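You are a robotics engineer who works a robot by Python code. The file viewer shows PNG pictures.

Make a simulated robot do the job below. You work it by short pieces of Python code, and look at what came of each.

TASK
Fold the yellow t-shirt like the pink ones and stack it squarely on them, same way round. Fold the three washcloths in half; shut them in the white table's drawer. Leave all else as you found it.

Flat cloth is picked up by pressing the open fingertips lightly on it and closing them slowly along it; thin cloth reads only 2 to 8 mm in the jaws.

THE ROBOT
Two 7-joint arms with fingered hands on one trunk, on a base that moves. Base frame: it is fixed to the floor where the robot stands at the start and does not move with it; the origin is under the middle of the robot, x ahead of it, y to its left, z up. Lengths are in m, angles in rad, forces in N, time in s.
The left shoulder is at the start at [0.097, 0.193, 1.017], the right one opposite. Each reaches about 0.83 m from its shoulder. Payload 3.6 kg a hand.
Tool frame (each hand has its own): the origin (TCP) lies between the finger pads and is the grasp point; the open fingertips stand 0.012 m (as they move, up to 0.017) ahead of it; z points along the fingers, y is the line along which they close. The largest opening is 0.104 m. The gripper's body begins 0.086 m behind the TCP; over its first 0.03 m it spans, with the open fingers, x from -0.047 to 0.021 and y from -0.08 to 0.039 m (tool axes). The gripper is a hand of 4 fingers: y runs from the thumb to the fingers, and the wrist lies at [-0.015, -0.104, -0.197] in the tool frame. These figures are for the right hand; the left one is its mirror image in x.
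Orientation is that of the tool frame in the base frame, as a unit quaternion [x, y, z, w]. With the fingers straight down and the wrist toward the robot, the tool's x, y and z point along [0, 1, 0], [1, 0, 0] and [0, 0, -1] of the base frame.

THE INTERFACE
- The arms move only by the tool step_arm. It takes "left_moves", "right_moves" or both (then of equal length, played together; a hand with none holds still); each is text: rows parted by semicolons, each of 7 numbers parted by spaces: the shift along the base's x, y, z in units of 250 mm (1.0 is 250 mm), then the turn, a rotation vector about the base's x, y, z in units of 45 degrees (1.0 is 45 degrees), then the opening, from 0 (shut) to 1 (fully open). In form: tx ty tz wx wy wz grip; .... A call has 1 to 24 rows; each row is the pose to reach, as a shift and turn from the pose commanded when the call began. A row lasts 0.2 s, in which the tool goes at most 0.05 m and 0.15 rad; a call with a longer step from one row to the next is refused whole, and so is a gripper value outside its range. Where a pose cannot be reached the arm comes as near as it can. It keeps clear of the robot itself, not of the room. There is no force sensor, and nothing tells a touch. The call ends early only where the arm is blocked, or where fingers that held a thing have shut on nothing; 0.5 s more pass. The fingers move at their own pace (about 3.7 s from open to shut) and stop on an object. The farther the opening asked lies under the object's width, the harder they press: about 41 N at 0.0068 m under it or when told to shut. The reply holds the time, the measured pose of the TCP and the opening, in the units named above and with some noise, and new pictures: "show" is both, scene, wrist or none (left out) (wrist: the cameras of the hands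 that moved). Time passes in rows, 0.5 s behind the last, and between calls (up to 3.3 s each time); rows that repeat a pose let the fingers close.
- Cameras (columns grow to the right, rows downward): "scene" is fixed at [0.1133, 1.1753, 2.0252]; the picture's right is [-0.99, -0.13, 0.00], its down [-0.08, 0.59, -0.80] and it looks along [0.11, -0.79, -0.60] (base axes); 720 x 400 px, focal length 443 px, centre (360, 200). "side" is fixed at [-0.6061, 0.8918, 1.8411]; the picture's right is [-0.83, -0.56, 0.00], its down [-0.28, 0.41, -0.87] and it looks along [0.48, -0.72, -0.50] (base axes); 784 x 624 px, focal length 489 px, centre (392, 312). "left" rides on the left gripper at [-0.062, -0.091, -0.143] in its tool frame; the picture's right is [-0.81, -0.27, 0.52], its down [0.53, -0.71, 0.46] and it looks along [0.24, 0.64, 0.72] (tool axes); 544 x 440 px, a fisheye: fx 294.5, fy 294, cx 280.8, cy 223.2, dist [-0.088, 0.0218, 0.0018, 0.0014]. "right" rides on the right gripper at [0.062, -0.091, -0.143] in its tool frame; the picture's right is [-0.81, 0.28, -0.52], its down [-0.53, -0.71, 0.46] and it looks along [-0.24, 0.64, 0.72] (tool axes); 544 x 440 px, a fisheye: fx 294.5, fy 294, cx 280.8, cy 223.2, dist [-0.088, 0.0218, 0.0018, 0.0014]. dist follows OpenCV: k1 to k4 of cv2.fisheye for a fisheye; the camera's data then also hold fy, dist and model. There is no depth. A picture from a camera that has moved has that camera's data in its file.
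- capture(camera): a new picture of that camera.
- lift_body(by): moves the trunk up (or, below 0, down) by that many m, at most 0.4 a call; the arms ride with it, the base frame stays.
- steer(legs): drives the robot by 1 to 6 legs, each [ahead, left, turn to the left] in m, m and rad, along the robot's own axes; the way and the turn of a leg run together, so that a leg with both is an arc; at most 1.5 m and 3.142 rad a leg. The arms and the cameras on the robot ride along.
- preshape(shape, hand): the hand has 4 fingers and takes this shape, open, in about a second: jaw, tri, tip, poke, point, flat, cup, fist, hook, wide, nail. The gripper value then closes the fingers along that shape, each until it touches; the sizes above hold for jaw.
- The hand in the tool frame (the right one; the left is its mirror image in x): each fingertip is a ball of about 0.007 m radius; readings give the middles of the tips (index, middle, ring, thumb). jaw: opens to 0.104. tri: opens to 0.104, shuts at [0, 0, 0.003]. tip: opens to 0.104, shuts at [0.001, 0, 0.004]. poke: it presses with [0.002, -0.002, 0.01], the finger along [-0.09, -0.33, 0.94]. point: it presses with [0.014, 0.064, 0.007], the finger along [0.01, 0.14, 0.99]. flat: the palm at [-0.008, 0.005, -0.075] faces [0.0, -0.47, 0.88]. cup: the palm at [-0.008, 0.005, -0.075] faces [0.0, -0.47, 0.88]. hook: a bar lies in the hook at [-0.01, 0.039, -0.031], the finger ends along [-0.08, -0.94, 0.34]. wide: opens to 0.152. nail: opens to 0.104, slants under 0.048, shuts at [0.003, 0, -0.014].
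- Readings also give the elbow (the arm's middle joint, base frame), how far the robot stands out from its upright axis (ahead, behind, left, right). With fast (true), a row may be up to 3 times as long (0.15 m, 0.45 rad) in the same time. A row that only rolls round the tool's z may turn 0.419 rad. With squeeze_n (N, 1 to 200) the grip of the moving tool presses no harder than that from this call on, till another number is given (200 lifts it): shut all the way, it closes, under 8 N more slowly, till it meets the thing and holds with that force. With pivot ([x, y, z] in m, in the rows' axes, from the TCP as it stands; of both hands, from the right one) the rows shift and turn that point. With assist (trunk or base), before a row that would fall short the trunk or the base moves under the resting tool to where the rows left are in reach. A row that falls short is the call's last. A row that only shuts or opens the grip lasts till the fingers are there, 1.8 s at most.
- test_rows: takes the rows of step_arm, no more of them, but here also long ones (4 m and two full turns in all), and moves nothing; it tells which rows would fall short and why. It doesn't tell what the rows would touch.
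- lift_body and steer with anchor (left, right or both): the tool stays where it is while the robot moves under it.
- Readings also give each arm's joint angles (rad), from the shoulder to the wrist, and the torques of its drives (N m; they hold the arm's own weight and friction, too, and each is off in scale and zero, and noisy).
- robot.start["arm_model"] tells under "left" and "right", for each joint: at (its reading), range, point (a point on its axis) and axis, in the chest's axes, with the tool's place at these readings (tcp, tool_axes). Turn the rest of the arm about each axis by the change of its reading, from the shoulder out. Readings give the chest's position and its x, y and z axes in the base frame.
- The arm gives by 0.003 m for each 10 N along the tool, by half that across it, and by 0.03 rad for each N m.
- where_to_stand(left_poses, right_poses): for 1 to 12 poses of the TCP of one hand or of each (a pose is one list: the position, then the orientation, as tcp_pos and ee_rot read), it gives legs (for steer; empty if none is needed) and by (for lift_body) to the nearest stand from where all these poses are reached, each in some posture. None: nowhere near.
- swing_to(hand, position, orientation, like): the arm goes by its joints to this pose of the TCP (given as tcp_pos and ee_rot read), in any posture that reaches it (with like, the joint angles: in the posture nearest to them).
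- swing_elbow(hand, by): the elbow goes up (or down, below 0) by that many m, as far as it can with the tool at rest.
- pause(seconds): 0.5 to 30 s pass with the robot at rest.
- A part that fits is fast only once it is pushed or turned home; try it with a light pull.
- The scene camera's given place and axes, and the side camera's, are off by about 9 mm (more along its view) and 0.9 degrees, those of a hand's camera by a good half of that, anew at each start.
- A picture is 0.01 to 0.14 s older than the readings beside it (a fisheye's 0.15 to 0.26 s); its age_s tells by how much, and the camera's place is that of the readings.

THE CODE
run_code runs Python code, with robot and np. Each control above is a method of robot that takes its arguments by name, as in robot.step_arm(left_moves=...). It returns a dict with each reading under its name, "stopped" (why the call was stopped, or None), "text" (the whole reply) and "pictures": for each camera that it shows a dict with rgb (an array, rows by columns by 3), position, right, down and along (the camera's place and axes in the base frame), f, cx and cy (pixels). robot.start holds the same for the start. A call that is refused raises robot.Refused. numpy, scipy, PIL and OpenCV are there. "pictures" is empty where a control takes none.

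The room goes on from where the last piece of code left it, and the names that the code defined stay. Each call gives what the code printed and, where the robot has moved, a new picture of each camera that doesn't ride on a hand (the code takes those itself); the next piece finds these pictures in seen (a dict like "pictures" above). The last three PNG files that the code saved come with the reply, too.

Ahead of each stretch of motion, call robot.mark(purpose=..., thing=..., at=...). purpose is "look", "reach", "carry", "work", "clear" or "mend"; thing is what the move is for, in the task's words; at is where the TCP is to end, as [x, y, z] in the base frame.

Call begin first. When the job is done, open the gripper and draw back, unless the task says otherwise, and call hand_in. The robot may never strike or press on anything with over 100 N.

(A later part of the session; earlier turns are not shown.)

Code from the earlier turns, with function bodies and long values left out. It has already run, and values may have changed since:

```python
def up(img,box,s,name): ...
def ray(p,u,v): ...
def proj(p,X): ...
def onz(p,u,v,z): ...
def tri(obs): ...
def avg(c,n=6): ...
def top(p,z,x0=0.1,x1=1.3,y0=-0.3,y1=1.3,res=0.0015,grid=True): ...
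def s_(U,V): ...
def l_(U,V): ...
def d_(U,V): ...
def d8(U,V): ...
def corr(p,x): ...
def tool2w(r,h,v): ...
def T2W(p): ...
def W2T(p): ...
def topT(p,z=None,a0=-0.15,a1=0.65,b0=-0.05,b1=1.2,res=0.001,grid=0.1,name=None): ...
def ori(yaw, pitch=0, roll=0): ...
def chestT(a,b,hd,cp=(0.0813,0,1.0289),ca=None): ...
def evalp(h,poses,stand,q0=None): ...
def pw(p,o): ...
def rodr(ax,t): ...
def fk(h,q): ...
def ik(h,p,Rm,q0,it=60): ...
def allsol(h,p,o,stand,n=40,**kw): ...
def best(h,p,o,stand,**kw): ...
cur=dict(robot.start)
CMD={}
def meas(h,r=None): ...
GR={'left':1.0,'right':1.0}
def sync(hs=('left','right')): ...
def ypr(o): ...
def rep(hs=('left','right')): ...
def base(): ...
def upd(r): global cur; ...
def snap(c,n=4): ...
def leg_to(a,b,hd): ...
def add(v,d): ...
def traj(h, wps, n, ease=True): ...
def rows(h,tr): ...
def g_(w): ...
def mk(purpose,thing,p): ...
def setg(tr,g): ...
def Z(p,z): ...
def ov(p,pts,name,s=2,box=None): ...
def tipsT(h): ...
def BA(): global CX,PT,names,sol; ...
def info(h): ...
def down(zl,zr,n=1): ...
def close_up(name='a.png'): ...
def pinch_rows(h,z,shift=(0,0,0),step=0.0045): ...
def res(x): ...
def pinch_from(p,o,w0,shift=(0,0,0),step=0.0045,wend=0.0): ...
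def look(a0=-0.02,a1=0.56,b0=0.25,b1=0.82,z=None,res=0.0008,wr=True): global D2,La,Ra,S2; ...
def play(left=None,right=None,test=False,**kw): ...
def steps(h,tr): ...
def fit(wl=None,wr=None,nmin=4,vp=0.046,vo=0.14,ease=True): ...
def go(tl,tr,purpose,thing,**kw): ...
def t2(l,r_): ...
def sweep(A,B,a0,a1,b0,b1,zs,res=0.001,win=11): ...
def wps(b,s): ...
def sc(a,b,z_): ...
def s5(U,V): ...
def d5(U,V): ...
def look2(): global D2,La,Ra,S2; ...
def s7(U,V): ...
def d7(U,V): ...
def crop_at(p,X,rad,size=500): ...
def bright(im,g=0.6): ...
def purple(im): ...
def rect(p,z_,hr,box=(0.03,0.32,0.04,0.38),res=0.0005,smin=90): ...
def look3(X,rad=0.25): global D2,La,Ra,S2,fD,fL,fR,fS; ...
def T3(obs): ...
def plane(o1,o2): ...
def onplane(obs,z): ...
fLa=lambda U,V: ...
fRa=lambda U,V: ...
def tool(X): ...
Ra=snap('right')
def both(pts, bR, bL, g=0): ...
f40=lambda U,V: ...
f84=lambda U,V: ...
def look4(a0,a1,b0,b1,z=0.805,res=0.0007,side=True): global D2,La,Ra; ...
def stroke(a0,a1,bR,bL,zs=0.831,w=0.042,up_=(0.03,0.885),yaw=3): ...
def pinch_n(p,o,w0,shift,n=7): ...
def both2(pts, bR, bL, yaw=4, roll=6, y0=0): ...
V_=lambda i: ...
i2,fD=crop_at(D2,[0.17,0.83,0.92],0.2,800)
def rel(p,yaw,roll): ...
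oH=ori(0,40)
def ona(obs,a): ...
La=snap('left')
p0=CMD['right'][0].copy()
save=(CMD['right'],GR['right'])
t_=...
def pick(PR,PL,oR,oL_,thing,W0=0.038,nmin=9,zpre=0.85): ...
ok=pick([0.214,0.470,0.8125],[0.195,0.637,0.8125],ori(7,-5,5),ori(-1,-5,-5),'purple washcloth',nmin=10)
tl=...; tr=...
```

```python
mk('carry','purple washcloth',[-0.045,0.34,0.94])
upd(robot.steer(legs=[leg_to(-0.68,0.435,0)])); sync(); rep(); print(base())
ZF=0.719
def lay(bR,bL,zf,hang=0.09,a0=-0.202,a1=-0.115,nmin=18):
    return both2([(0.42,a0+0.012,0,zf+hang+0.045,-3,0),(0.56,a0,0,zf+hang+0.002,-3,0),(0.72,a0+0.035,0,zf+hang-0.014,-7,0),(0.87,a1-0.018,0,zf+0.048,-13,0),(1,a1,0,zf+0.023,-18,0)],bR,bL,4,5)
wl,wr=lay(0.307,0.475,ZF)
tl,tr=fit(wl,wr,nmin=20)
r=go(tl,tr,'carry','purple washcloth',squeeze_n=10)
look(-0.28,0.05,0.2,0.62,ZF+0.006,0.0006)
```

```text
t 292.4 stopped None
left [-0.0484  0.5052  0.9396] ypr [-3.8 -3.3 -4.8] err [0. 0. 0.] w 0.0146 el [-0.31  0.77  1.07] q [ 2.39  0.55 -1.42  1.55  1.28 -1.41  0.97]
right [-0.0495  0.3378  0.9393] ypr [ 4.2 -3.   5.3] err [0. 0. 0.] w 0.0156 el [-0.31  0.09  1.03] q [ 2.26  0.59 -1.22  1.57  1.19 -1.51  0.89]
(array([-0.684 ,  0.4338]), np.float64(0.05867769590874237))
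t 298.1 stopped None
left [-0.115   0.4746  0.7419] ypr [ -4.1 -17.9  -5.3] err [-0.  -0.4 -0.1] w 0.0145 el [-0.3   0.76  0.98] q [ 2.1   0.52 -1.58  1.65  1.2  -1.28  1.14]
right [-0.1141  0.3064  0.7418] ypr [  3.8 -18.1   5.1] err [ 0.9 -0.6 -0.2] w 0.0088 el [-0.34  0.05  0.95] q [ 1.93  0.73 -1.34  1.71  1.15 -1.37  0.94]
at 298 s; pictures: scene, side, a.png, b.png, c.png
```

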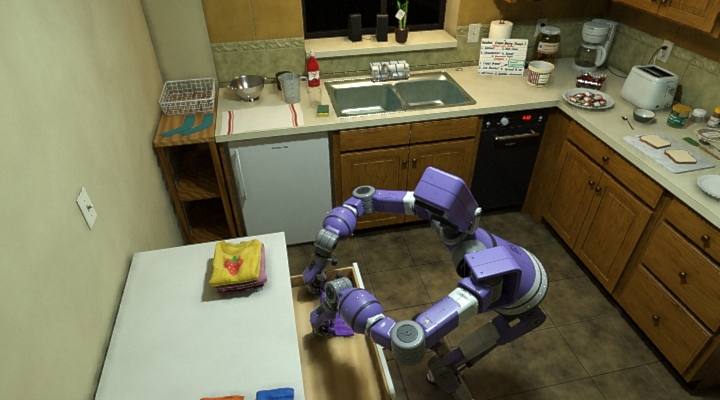

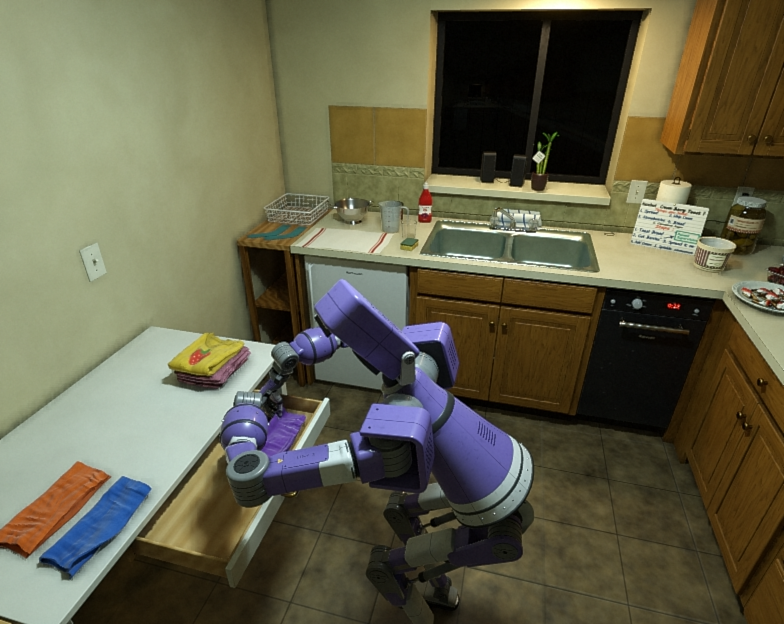

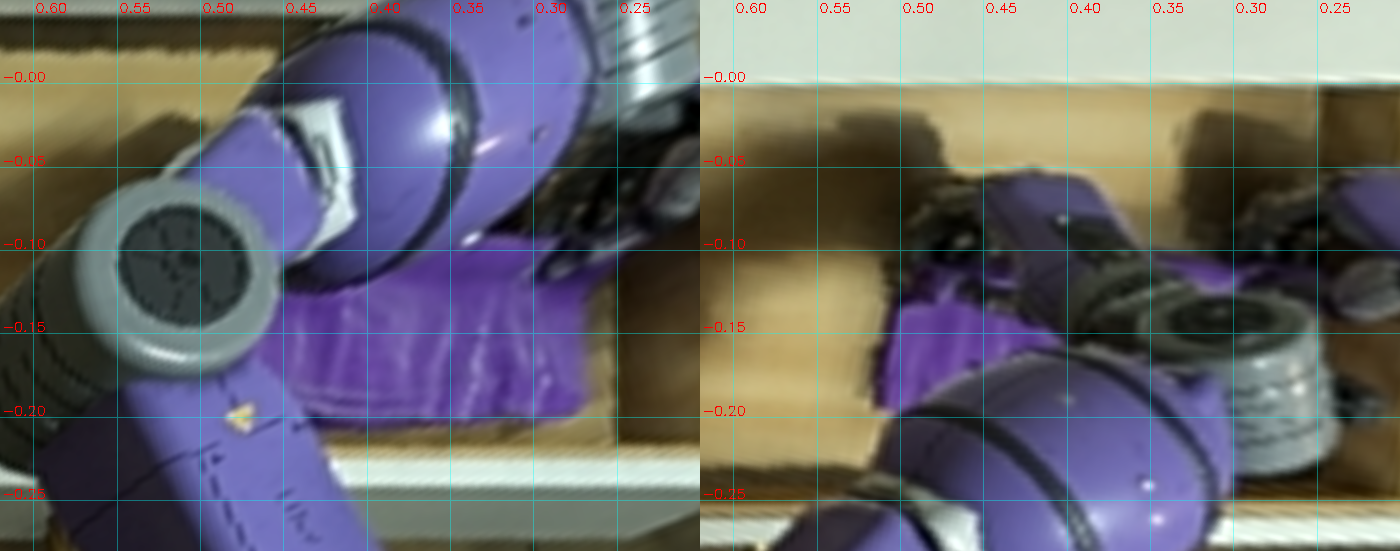

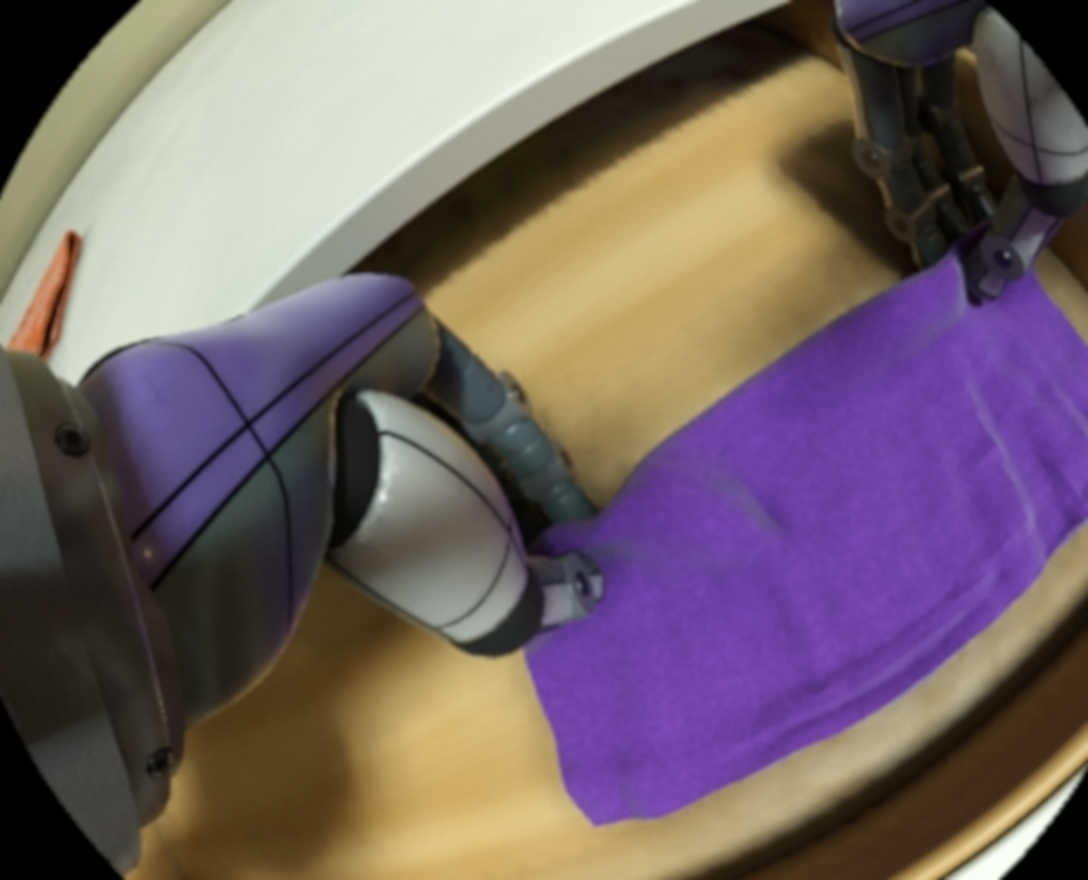

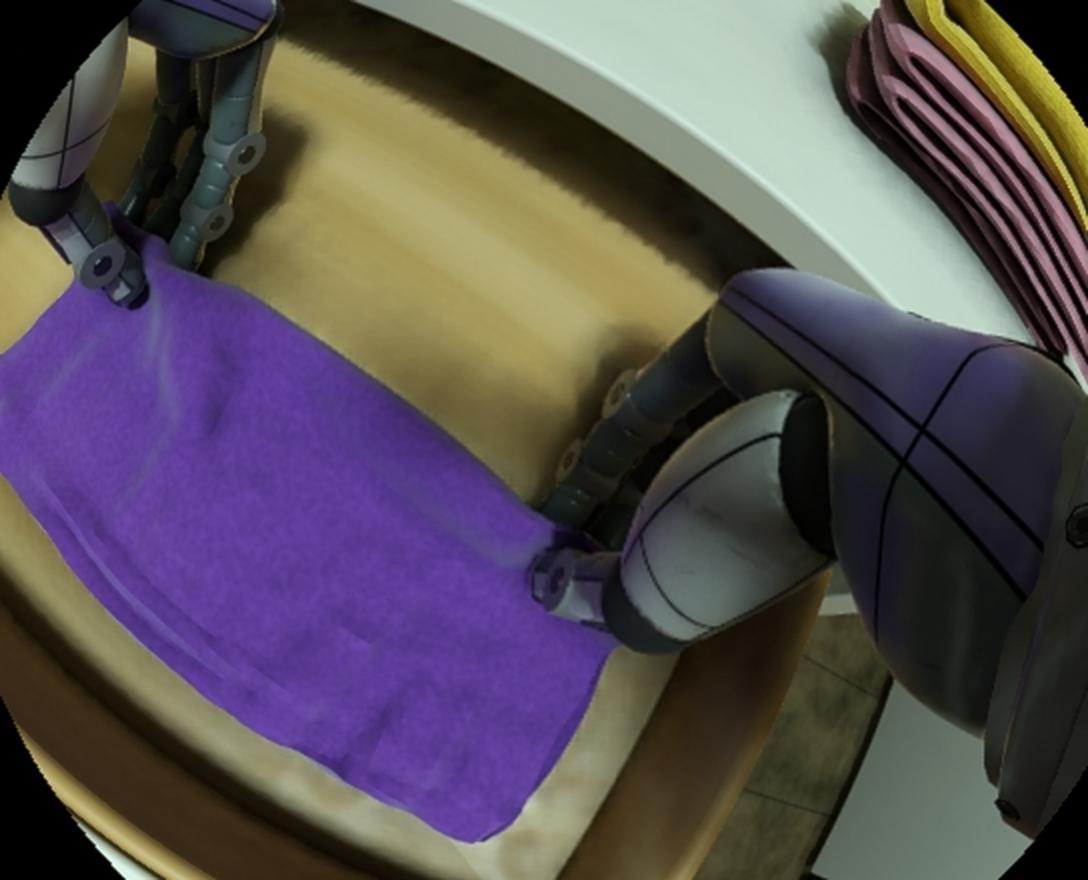

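```python
def unlay(bR,bL,zf,a1=-0.115,db=0.0,aend=-0.09):
    return both2([(0.22,a1+0.003,0,zf+0.025,-18,0.028),(0.32,a1+0.007,0,zf+0.027,-17,0.035),(0.5,a1+0.022,0,zf+0.04,-12,0.038),(0.72,a1+0.024,db*0.3,zf+0.10,-7,0.038),(1,aend,db,0.895,-4,0.038)],bR,bL,4,5)
wl,wr=unlay(0.307,0.475,ZF,db=0.04)
tl,tr=fit(wl,wr,nmin=13,ease=False)
r=go(tl,tr,'clear','purple washcloth')
look(-0.28,0.05,0.2,0.62,ZF+0.008,0.0006)
```

```text
t 301.2 stopped None
left [-0.0897  0.515   0.8954] ypr [-4.  -4.  -5.1] err [0.3 0.  0.4] w 0.0384 el [-0.32  0.8   1.04] q [ 2.32  0.67 -1.44  1.79  1.23 -1.39  1.09]
right [-0.089   0.3462  0.8951] ypr [ 3.8 -4.1  5. ] err [ 1.  -0.8  0.1] w 0.0371 el [-0.32  0.07  1.01] q [ 2.16  0.65 -1.23  1.79  1.13 -1.52  1.04]
at 301 s; pictures: scene, side, a.png, b.png, c.png
```

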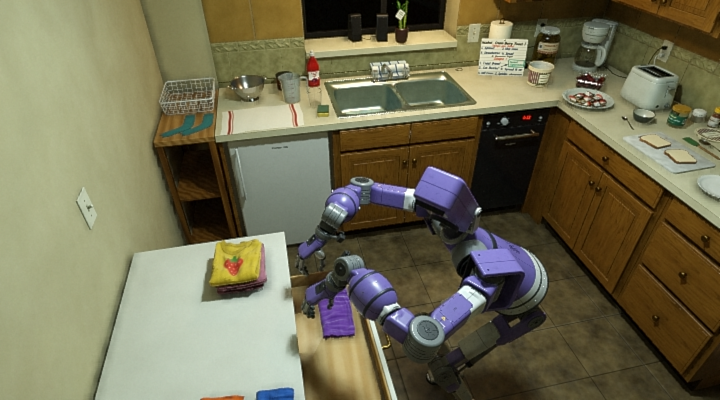

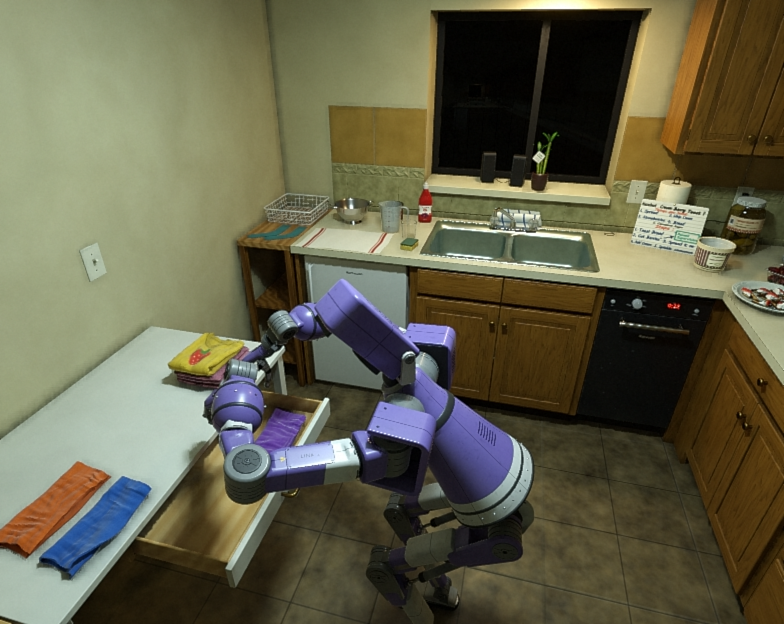

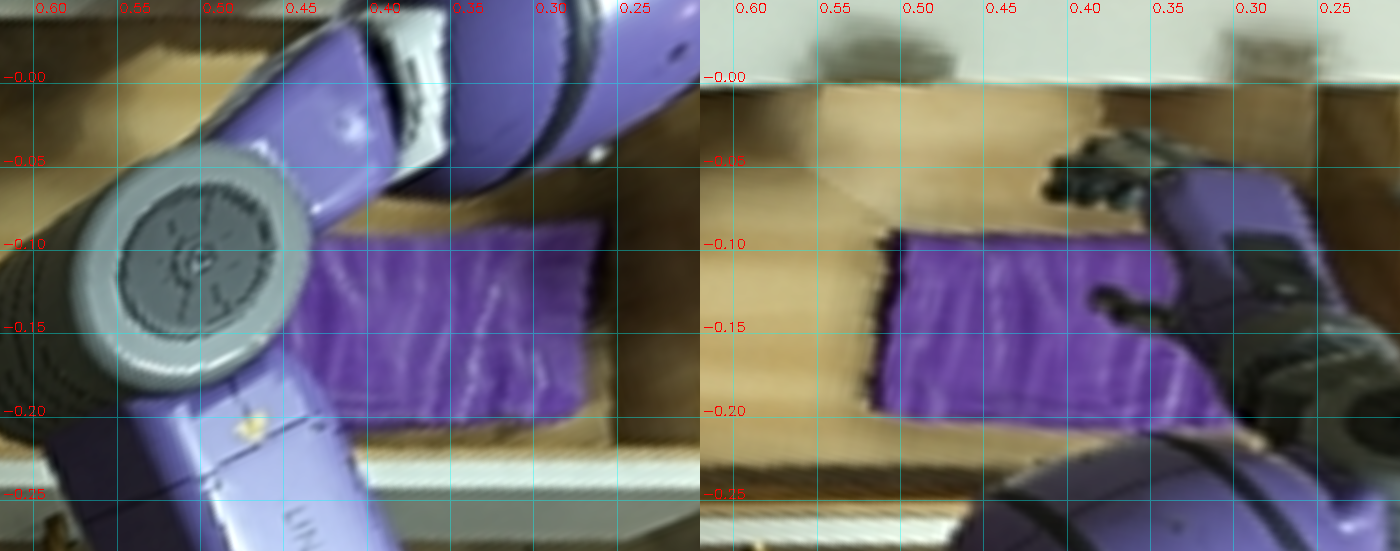

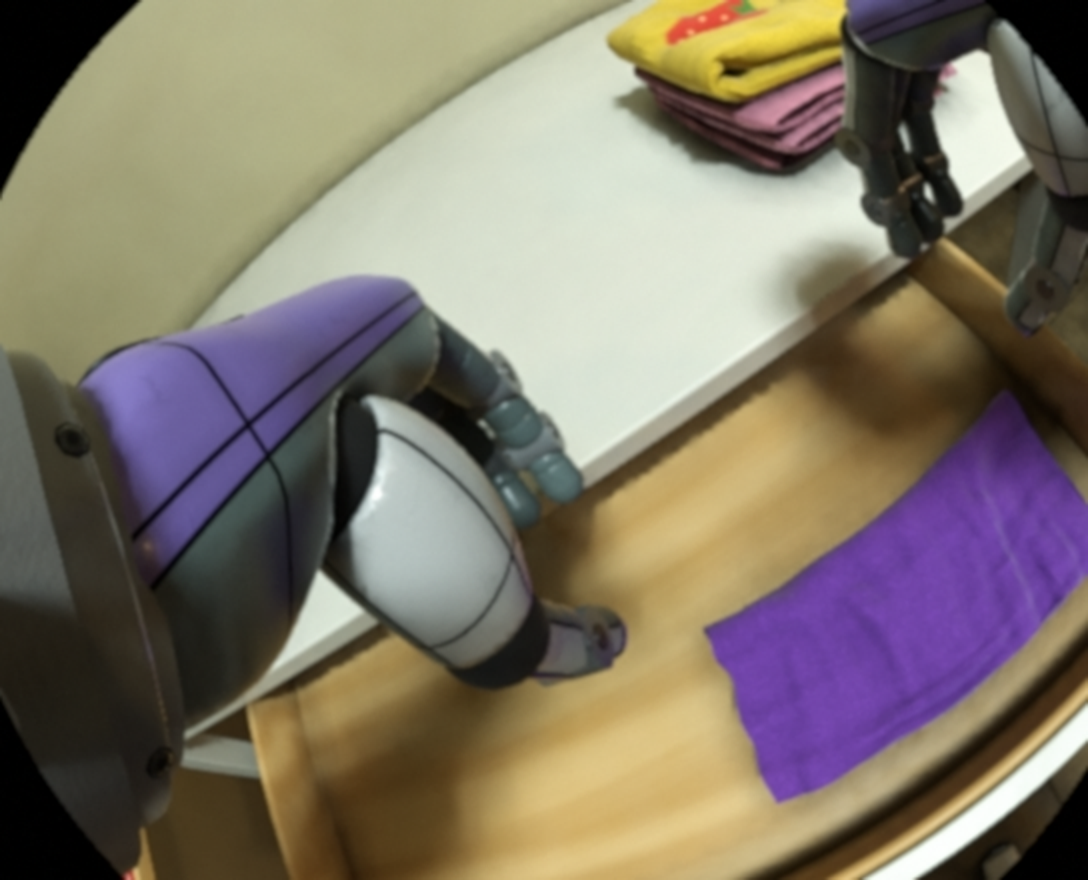

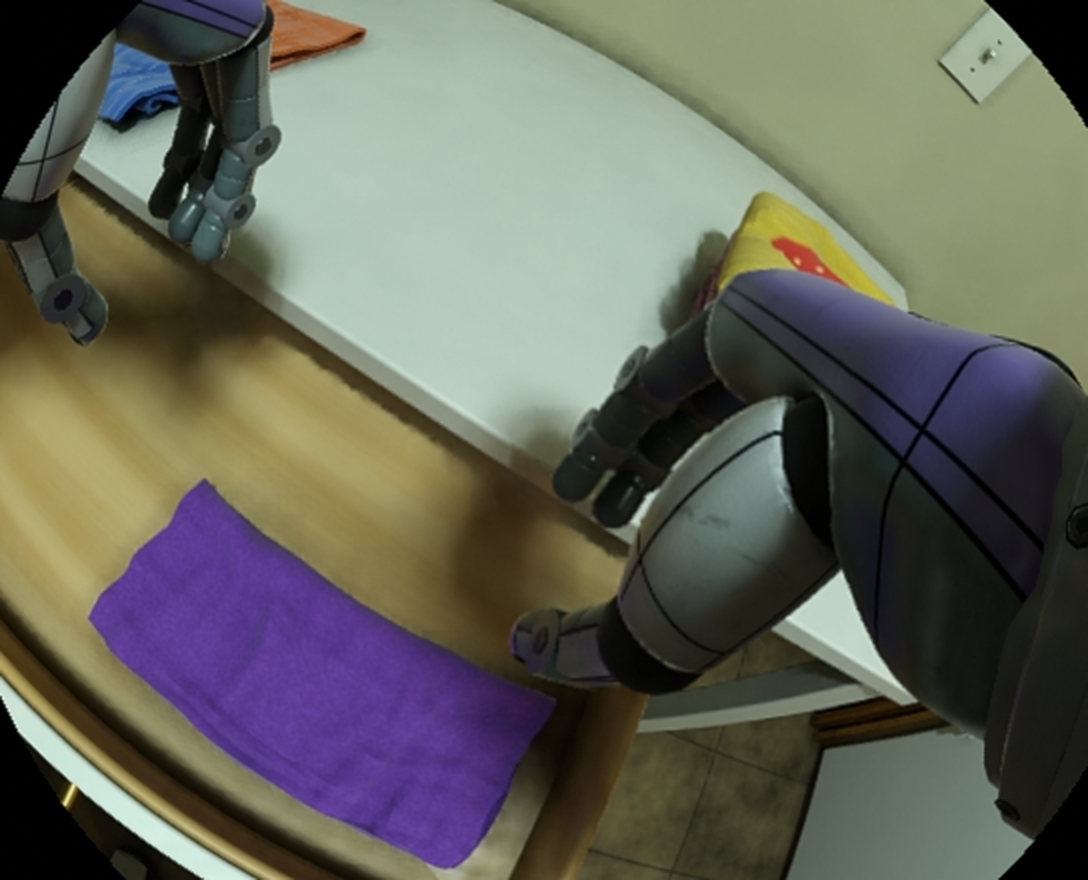

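```python
mk('reach','orange washcloth',[0.105,0.72,0.895])
upd(robot.steer(legs=[leg_to(-0.485,0.785,2)])); sync(); rep(); print(base())
look4(-0.05,0.36,0.64,1.02,0.809,0.0007,side=True)
SD=(*base()[0],base()[1])
print(best('right',[0.281,0.735,0.8125],ori(4,-3,5),SD),best('left',[0.287,0.912,0.8125],ori(-5,-3,-5),SD))
```

```text
t 304.9 stopped None
left [0.1035 0.8884 0.8947] ypr [-2.2 -4.1 -5.1] err [0. 0. 0.] w 0.0384 el [-0.14  1.16  1.04] q [ 2.32  0.67 -1.44  1.79  1.23 -1.39  1.1 ]
right [0.11   0.7201 0.8951] ypr [ 5.7 -4.1  5.1] err [0. 0. 0.] w 0.0371 el [-0.11  0.44  1.01] q [ 2.16  0.65 -1.23  1.79  1.14 -1.51  1.04]
(array([-0.4876,  0.7851]), np.float64(1.7775510813012103))
(0.6, array([ 2.25,  0.2 , -1.68,  0.72,  1.43, -0.97,  0.59]), array([-0.07,  0.57,  1.02])) (0.52, array([ 2.26,  0.18, -1.76,  0.56,  1.66, -0.92,  0.31]), array([-0.09,  1.02,  1.02]))
at 305 s; pictures: scene, side, a.png, b.png, c.png
```

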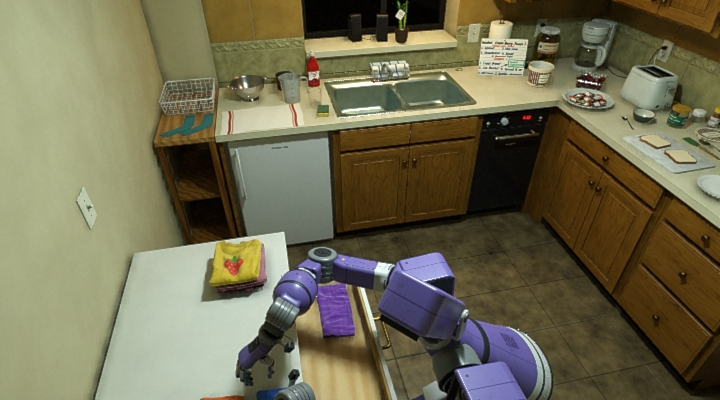

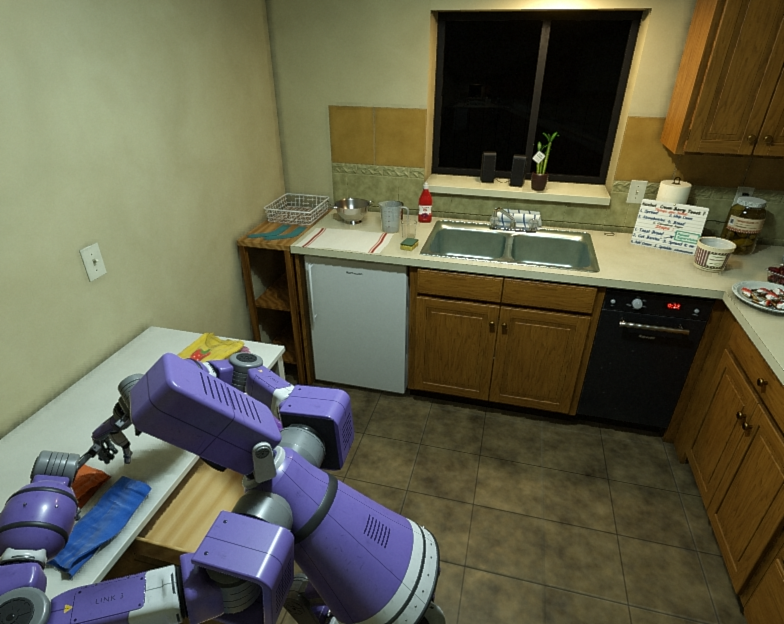

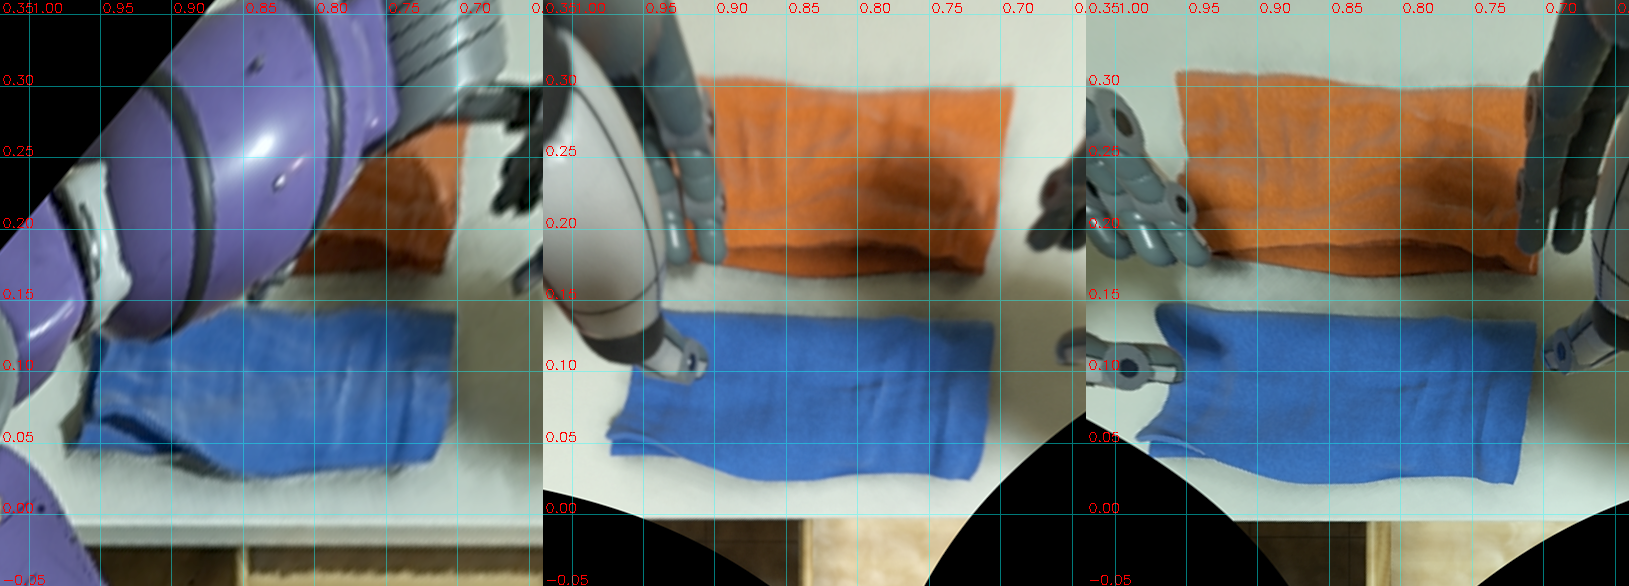

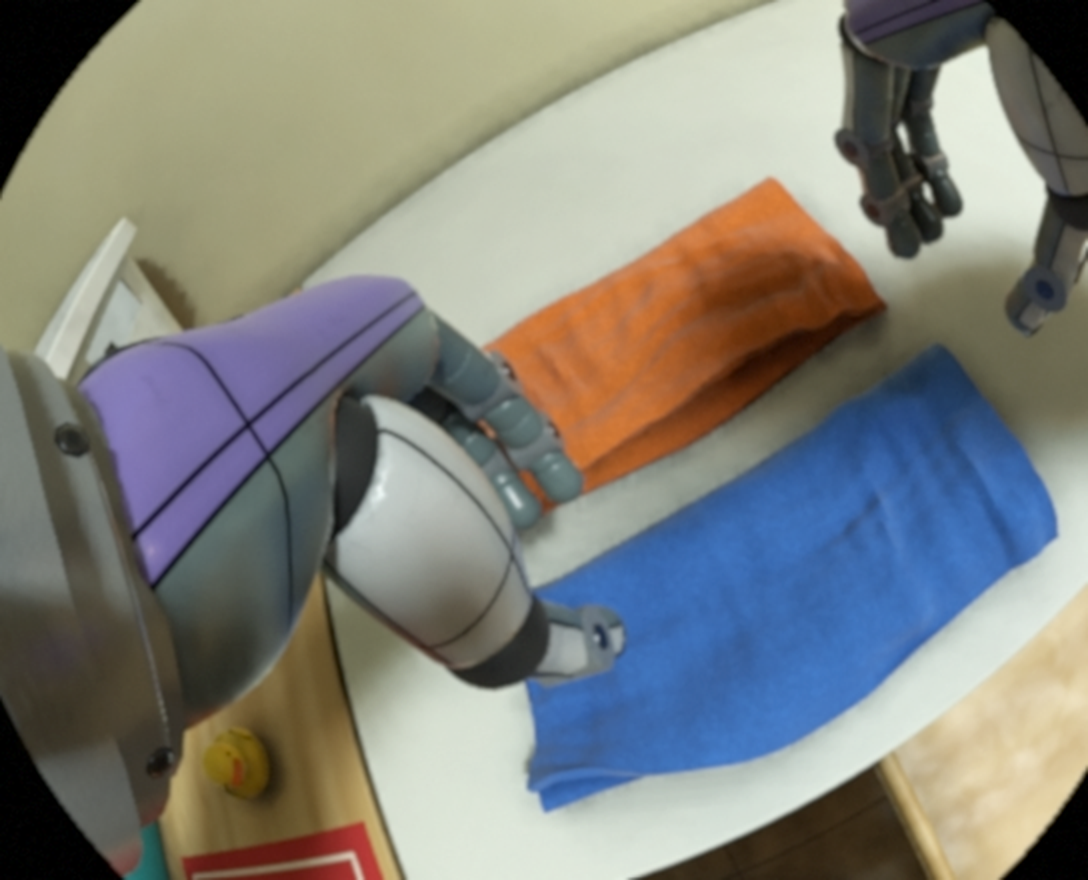

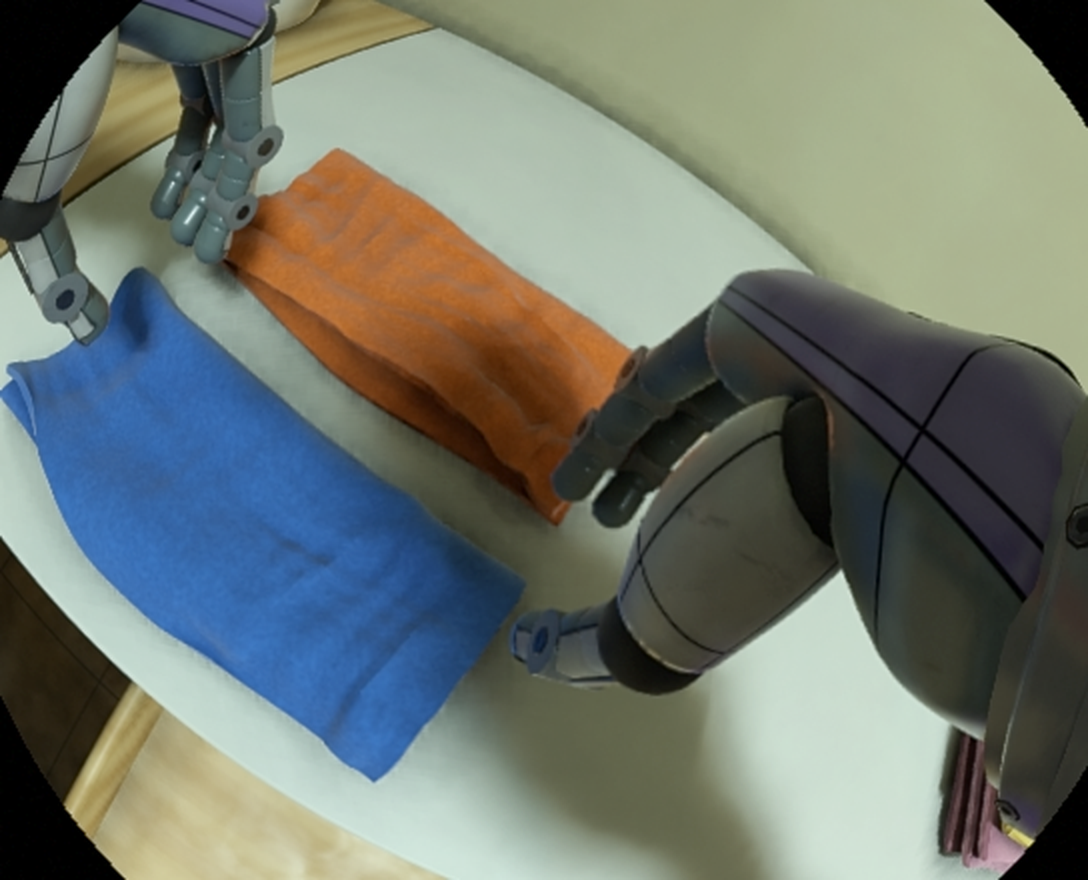

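```python
ok=pick([0.280,0.733,0.8125],[0.287,0.914,0.8125],ori(3,-3,5),ori(-5,-3,-5),'orange washcloth',nmin=11)
print(ok)
if ok:
    wr=[(0.4,[0.245,0.73,0.875],ori(3,-3,5),0),(1,[0.12,0.715,0.95],ori(4,-3,5),0)]
    wl=[(0.4,[0.249,0.911,0.875],ori(-5,-3,-5),0),(1,[0.12,0.896,0.95],ori(-4,-3,-5),0)]
    tl,tr=fit(wl,wr,nmin=12); r=go(tl,tr,'carry','orange washcloth',squeeze_n=10)
look3([0.12,0.8,0.88],0.18)
```

```text
t 310.3 stopped None
left [0.2804 0.9148 0.8129] ypr [-4.8 -3.  -4.9] err [0.4 0.8 1.4] w 0.0155 el [-0.09  1.04  1.  ] q [ 2.16  0.24 -1.4   0.69  1.28 -1.04  0.38]
right [0.2738 0.7338 0.814 ] ypr [ 3.1 -2.9  5. ] err [0.8 0.8 2.5] w 0.0168 el [-0.07  0.56  0.99] q [ 2.11  0.25 -1.29  0.84  1.07 -1.14  0.62]
True
t 313.2 stopped None
left [0.1203 0.897  0.9493] ypr [-4.1 -3.  -4.9] err [ 0.3  1.  -0.7] w 0.015 el [-0.14  1.16  1.06] q [ 2.38  0.64 -1.37  1.67  1.3  -1.44  0.95]
right [0.1202 0.7158 0.9499] ypr [ 4.1 -3.1  4.9] err [ 0.2  0.8 -0.1] w 0.016 el [-0.11  0.45  1.03] q [ 2.24  0.62 -1.18  1.7   1.18 -1.6   1.  ]
at 317 s; pictures: scene, side, a.png, b.png, c.png
```

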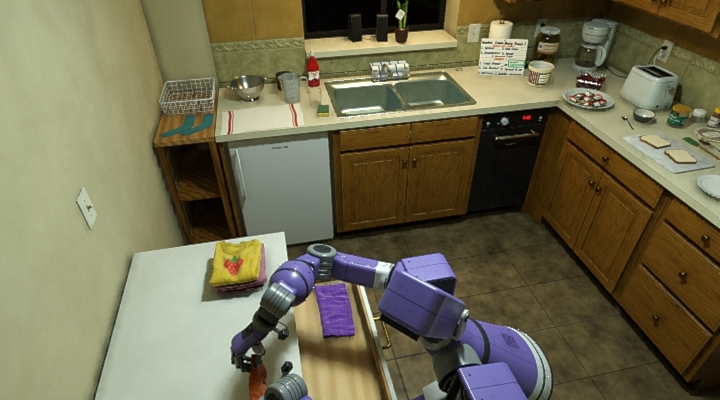

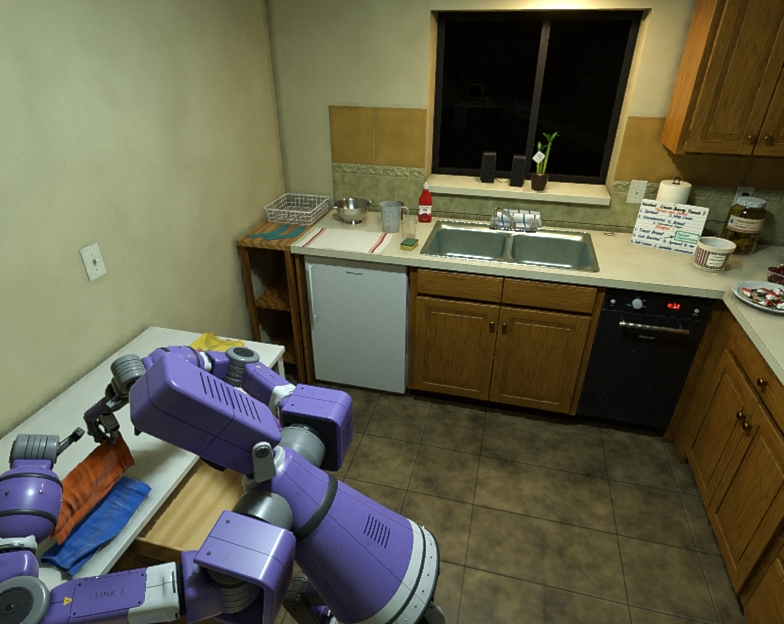

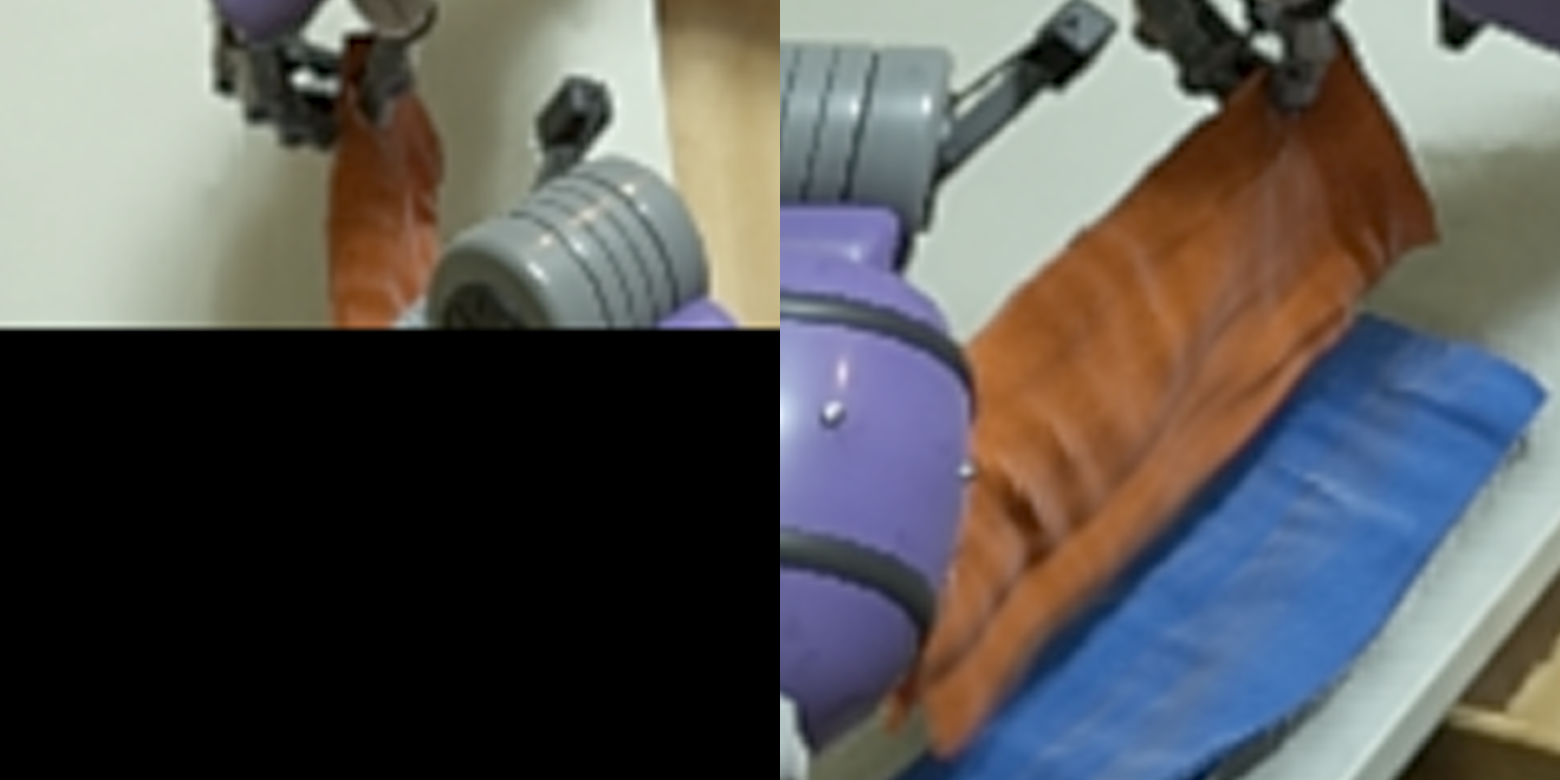

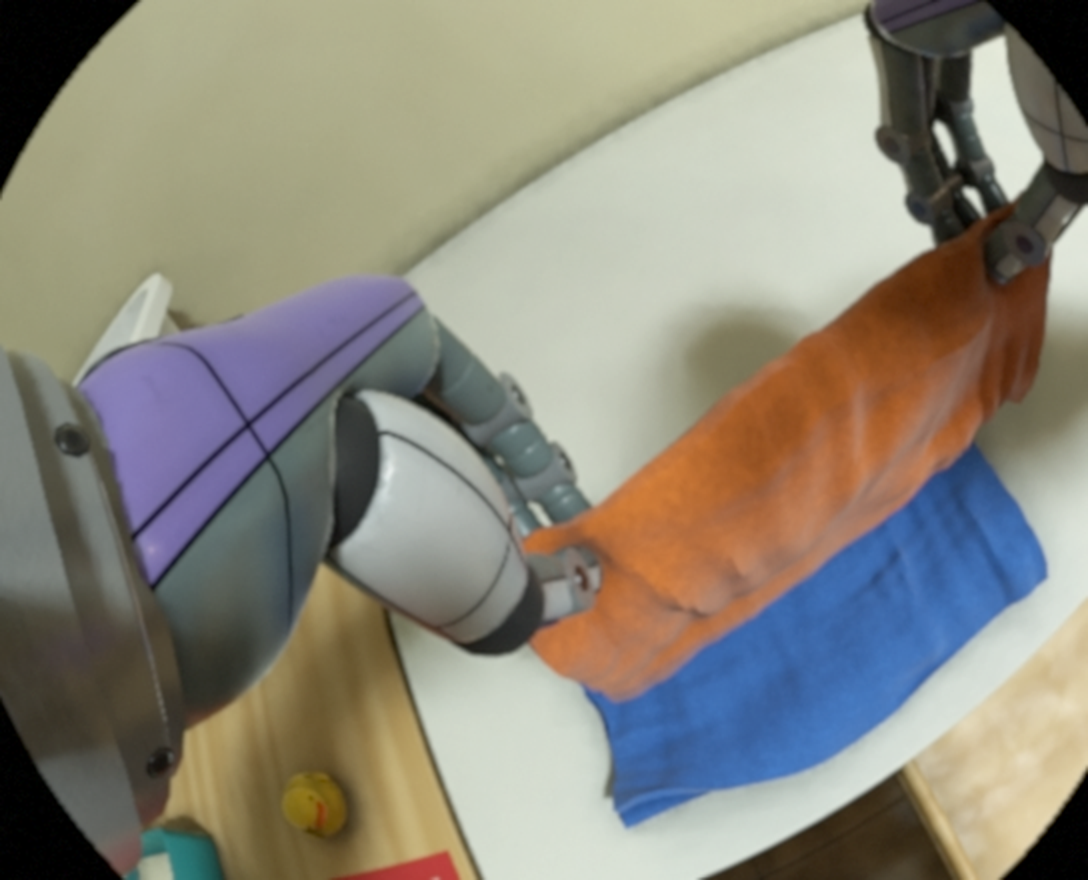

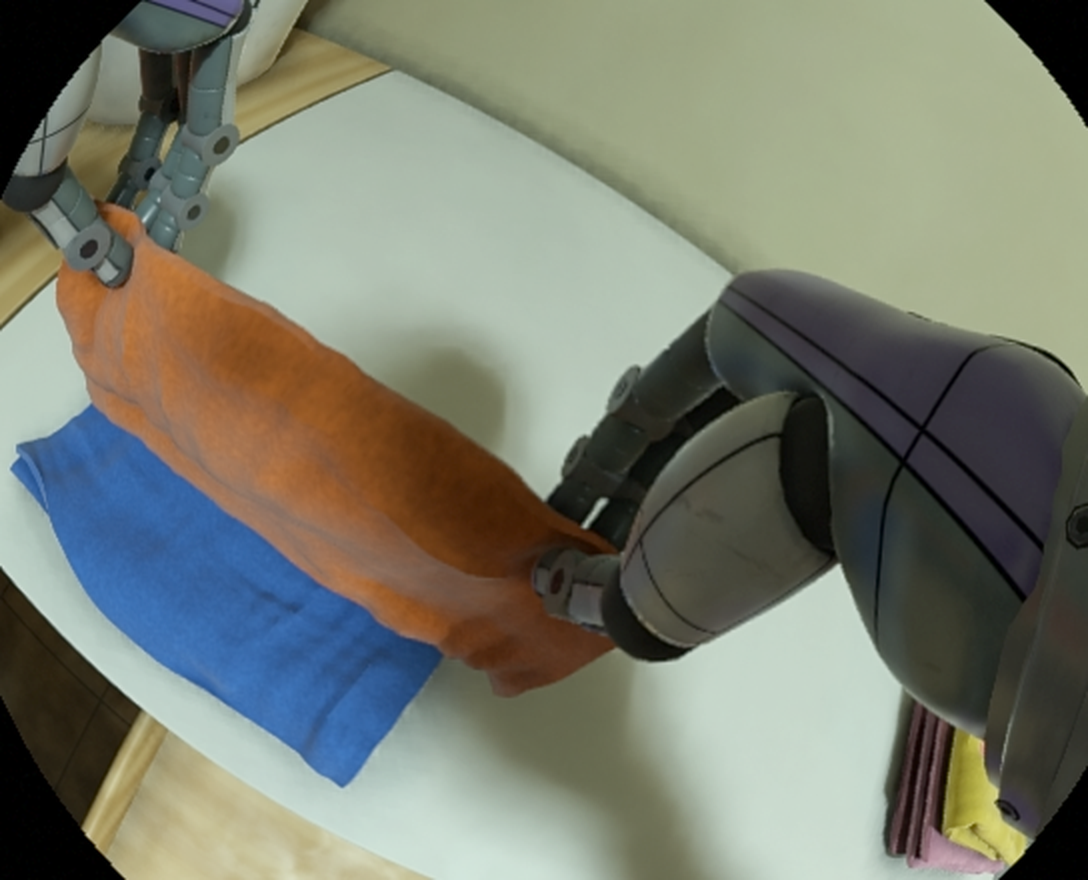

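```python
print(T3([fD(1437-780,243),(La,1022/2,400/2),(Ra,510/2,696/2)]),T3([fD(945-780,755),(La,620/2,700/2)]))
for SD in ((-0.63,0.76,0),(-0.635,0.75,4),(-0.62,0.77,0)):
    print(SD)
    for h,P_,o_ in (('right',[-0.202,0.576,0.815],ori(4,-10,5)),('left',[-0.202,0.757,0.815],ori(-4,-10,-5)),('right',[-0.19,0.576,0.87],ori(4,-10,5)),('left',[-0.19,0.757,0.87],ori(-4,-10,-5)),('right',[0.117,0.745,0.8125],ori(2,-3,5)),('left',[0.125,0.92,0.8125],ori(-6,-3,-5))):
        print('  ',h,P_,best(h,P_,o_,SD))
```

```text
(array([0.101, 0.685, 0.845]), [0.0043, 0.003, 0.0053]) (array([0.099, 0.933, 0.855]), [0.001, 0.001])
(-0.63, 0.76, 0)
   right [-0.202, 0.576, 0.815] (0.09, array([ 1.87,  1.21, -1.15,  2.43,  1.17, -1.45,  1.15]), array([-0.4 ,  0.29,  0.98]))
   left [-0.202, 0.757, 0.815] (0.25, array([ 2.16,  0.52, -1.49,  2.26,  1.09, -1.62,  1.68]), array([-0.25,  1.08,  1.  ]))
   right [-0.19, 0.576, 0.87] (0.16, array([ 2.02,  1.16, -1.09,  2.35,  1.33, -1.56,  1.11]), array([-0.38,  0.29,  1.  ]))
   left [-0.19, 0.757, 0.87] (0.31, array([ 2.65,  0.5 , -1.78,  2.2 ,  1.4 , -1.3 ,  1.71]), array([-0.27,  1.08,  1.13]))
   right [0.117, 0.745, 0.8125] (0.54, array([ 2.15,  0.13, -1.43,  0.81,  1.12, -1.11,  0.73]), array([-0.22,  0.55,  1.  ]))
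   left [0.125, 0.92, 0.8125] (0.83, array([ 2.13,  0.43, -1.37,  0.88,  1.27, -1.06,  0.39]), array([-0.24,  1.06,  1.  ]))
(-0.635, 0.75, 4)
   right [-0.202, 0.576, 0.815] (0.06, array([ 1.85,  1.28, -1.13,  2.46,  1.17, -1.44,  1.18]), array([-0.39,  0.28,  0.99]))
   left [-0.202, 0.757, 0.815] (0.3, array([ 2.52,  0.43, -1.83,  2.21,  1.22, -1.27,  1.76]), array([-0.28,  1.07,  1.1 ]))
   right [-0.19, 0.576, 0.87] (0.13, array([ 2.  ,  1.24, -1.07,  2.39,  1.34, -1.55,  1.14]), array([-0.38,  0.29,  1.  ]))
   left [-0.19, 0.757, 0.87] (0.37, array([ 2.46,  0.47, -1.59,  2.14,  1.33, -1.44,  1.61]), array([-0.28,  1.08,  1.09]))
   right [0.117, 0.745, 0.8125] (0.64, array([ 2.18,  0.23, -1.49,  0.88,  1.15, -1.1 ,  0.79]), array([-0.21,  0.54,  1.01]))
   left [0.125, 0.92, 0.8125] (0.63, array([ 2.21,  0.27, -1.56,  0.67,  1.5 , -0.97,  0.27]), array([-0.25,  1.03,  1.01]))
(-0.62, 0.77, 0)
   right [-0.202, 0.576, 0.815] (0.06, array([ 1.85,  1.26, -1.13,  2.46,  1.18, -1.43,  1.14]), array([-0.41,  0.29,  0.99]))
   left [-0.202, 0.757, 0.815] (0.24, array([ 2.17,  0.48, -1.49,  2.28,  1.09, -1.64,  1.73]), array([-0.23,  1.08,  1.  ]))
   right [-0.19, 0.576, 0.87] (0.13, array([ 2.01,  1.21, -1.07,  2.39,  1.35, -1.54,  1.1 ]), array([-0.39,  0.29,  1.  ]))
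   left [-0.19, 0.757, 0.87] (0.3, array([ 2.66,  0.47, -1.77,  2.21,  1.4 , -1.32,  1.75]), array([-0.26,  1.08,  1.14]))
   right [0.117, 0.745, 0.8125] (0.61, array([ 2.15,  0.2 , -1.43,  0.93,  1.11, -1.13,  0.78]), array([-0.21,  0.54,  1.  ]))
   left [0.125, 0.92, 0.8125] (0.85, array([ 2.06,  0.44, -1.23,  0.98,  1.14, -1.13,  0.44]), array([-0.23,  1.07,  0.98]))
at 317 s; pictures: none, as the robot has not moved
```

```python
mk('carry','orange washcloth',[-0.03,0.67,0.95])
upd(robot.steer(legs=[leg_to(-0.638,0.76,0)])); sync(); rep(); print(base())
def lay(bR,bL,zf,hang=0.09,a0=-0.198,a1=-0.11):
    return both2([(0.42,a0+0.014,0,zf+hang+0.045,-7,0),(0.56,a0,0,zf+hang+0.002,-8,0),(0.72,a0+0.035,0,zf+hang-0.015,-10,0),(0.87,a1-0.018,0,zf+0.05,-14,0),(1,a1,0,zf+0.023,-18,0)],bR,bL,4,5)
wl,wr=lay(0.576,0.757,ZF,0.10)
tl,tr=fit(wl,wr,nmin=20)
r=go(tl,tr,'carry','orange washcloth',squeeze_n=10)
look4(-0.28,0.05,0.45,0.88,ZF+0.008,0.0007)
```

```text
t 318.3 stopped None
left [-0.0269  0.8523  0.9501] ypr [-6.  -3.  -4.9] err [0. 0. 0.] w 0.015 el [-0.28  1.12  1.07] q [ 2.38  0.64 -1.37  1.67  1.3  -1.44  0.95]
right [-0.0321  0.6713  0.9503] ypr [ 2.3 -3.1  5. ] err [0. 0. 0.] w 0.0158 el [-0.27  0.41  1.03] q [ 2.24  0.62 -1.18  1.7   1.18 -1.6   1.  ]
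(array([-0.6352,  0.7626]), np.float64(0.11597347542182475))
t 323.3 stopped None
left [-0.1104  0.7575  0.7419] ypr [ -3.9 -17.8  -4.9] err [-0.4  0.5 -0.1] w 0.0088 el [-0.25  1.06  0.98] q [ 2.09  0.44 -1.59  1.76  1.14 -1.35  1.33]
right [-0.11    0.5764  0.7416] ypr [  4.2 -17.7   5. ] err [ 0.   0.4 -0.4] w 0.0112 el [-0.35  0.33  0.95] q [ 1.83  0.96 -1.26  1.91  1.15 -1.35  0.9 ]
at 323 s; pictures: scene, side, a.png, b.png, c.png
```

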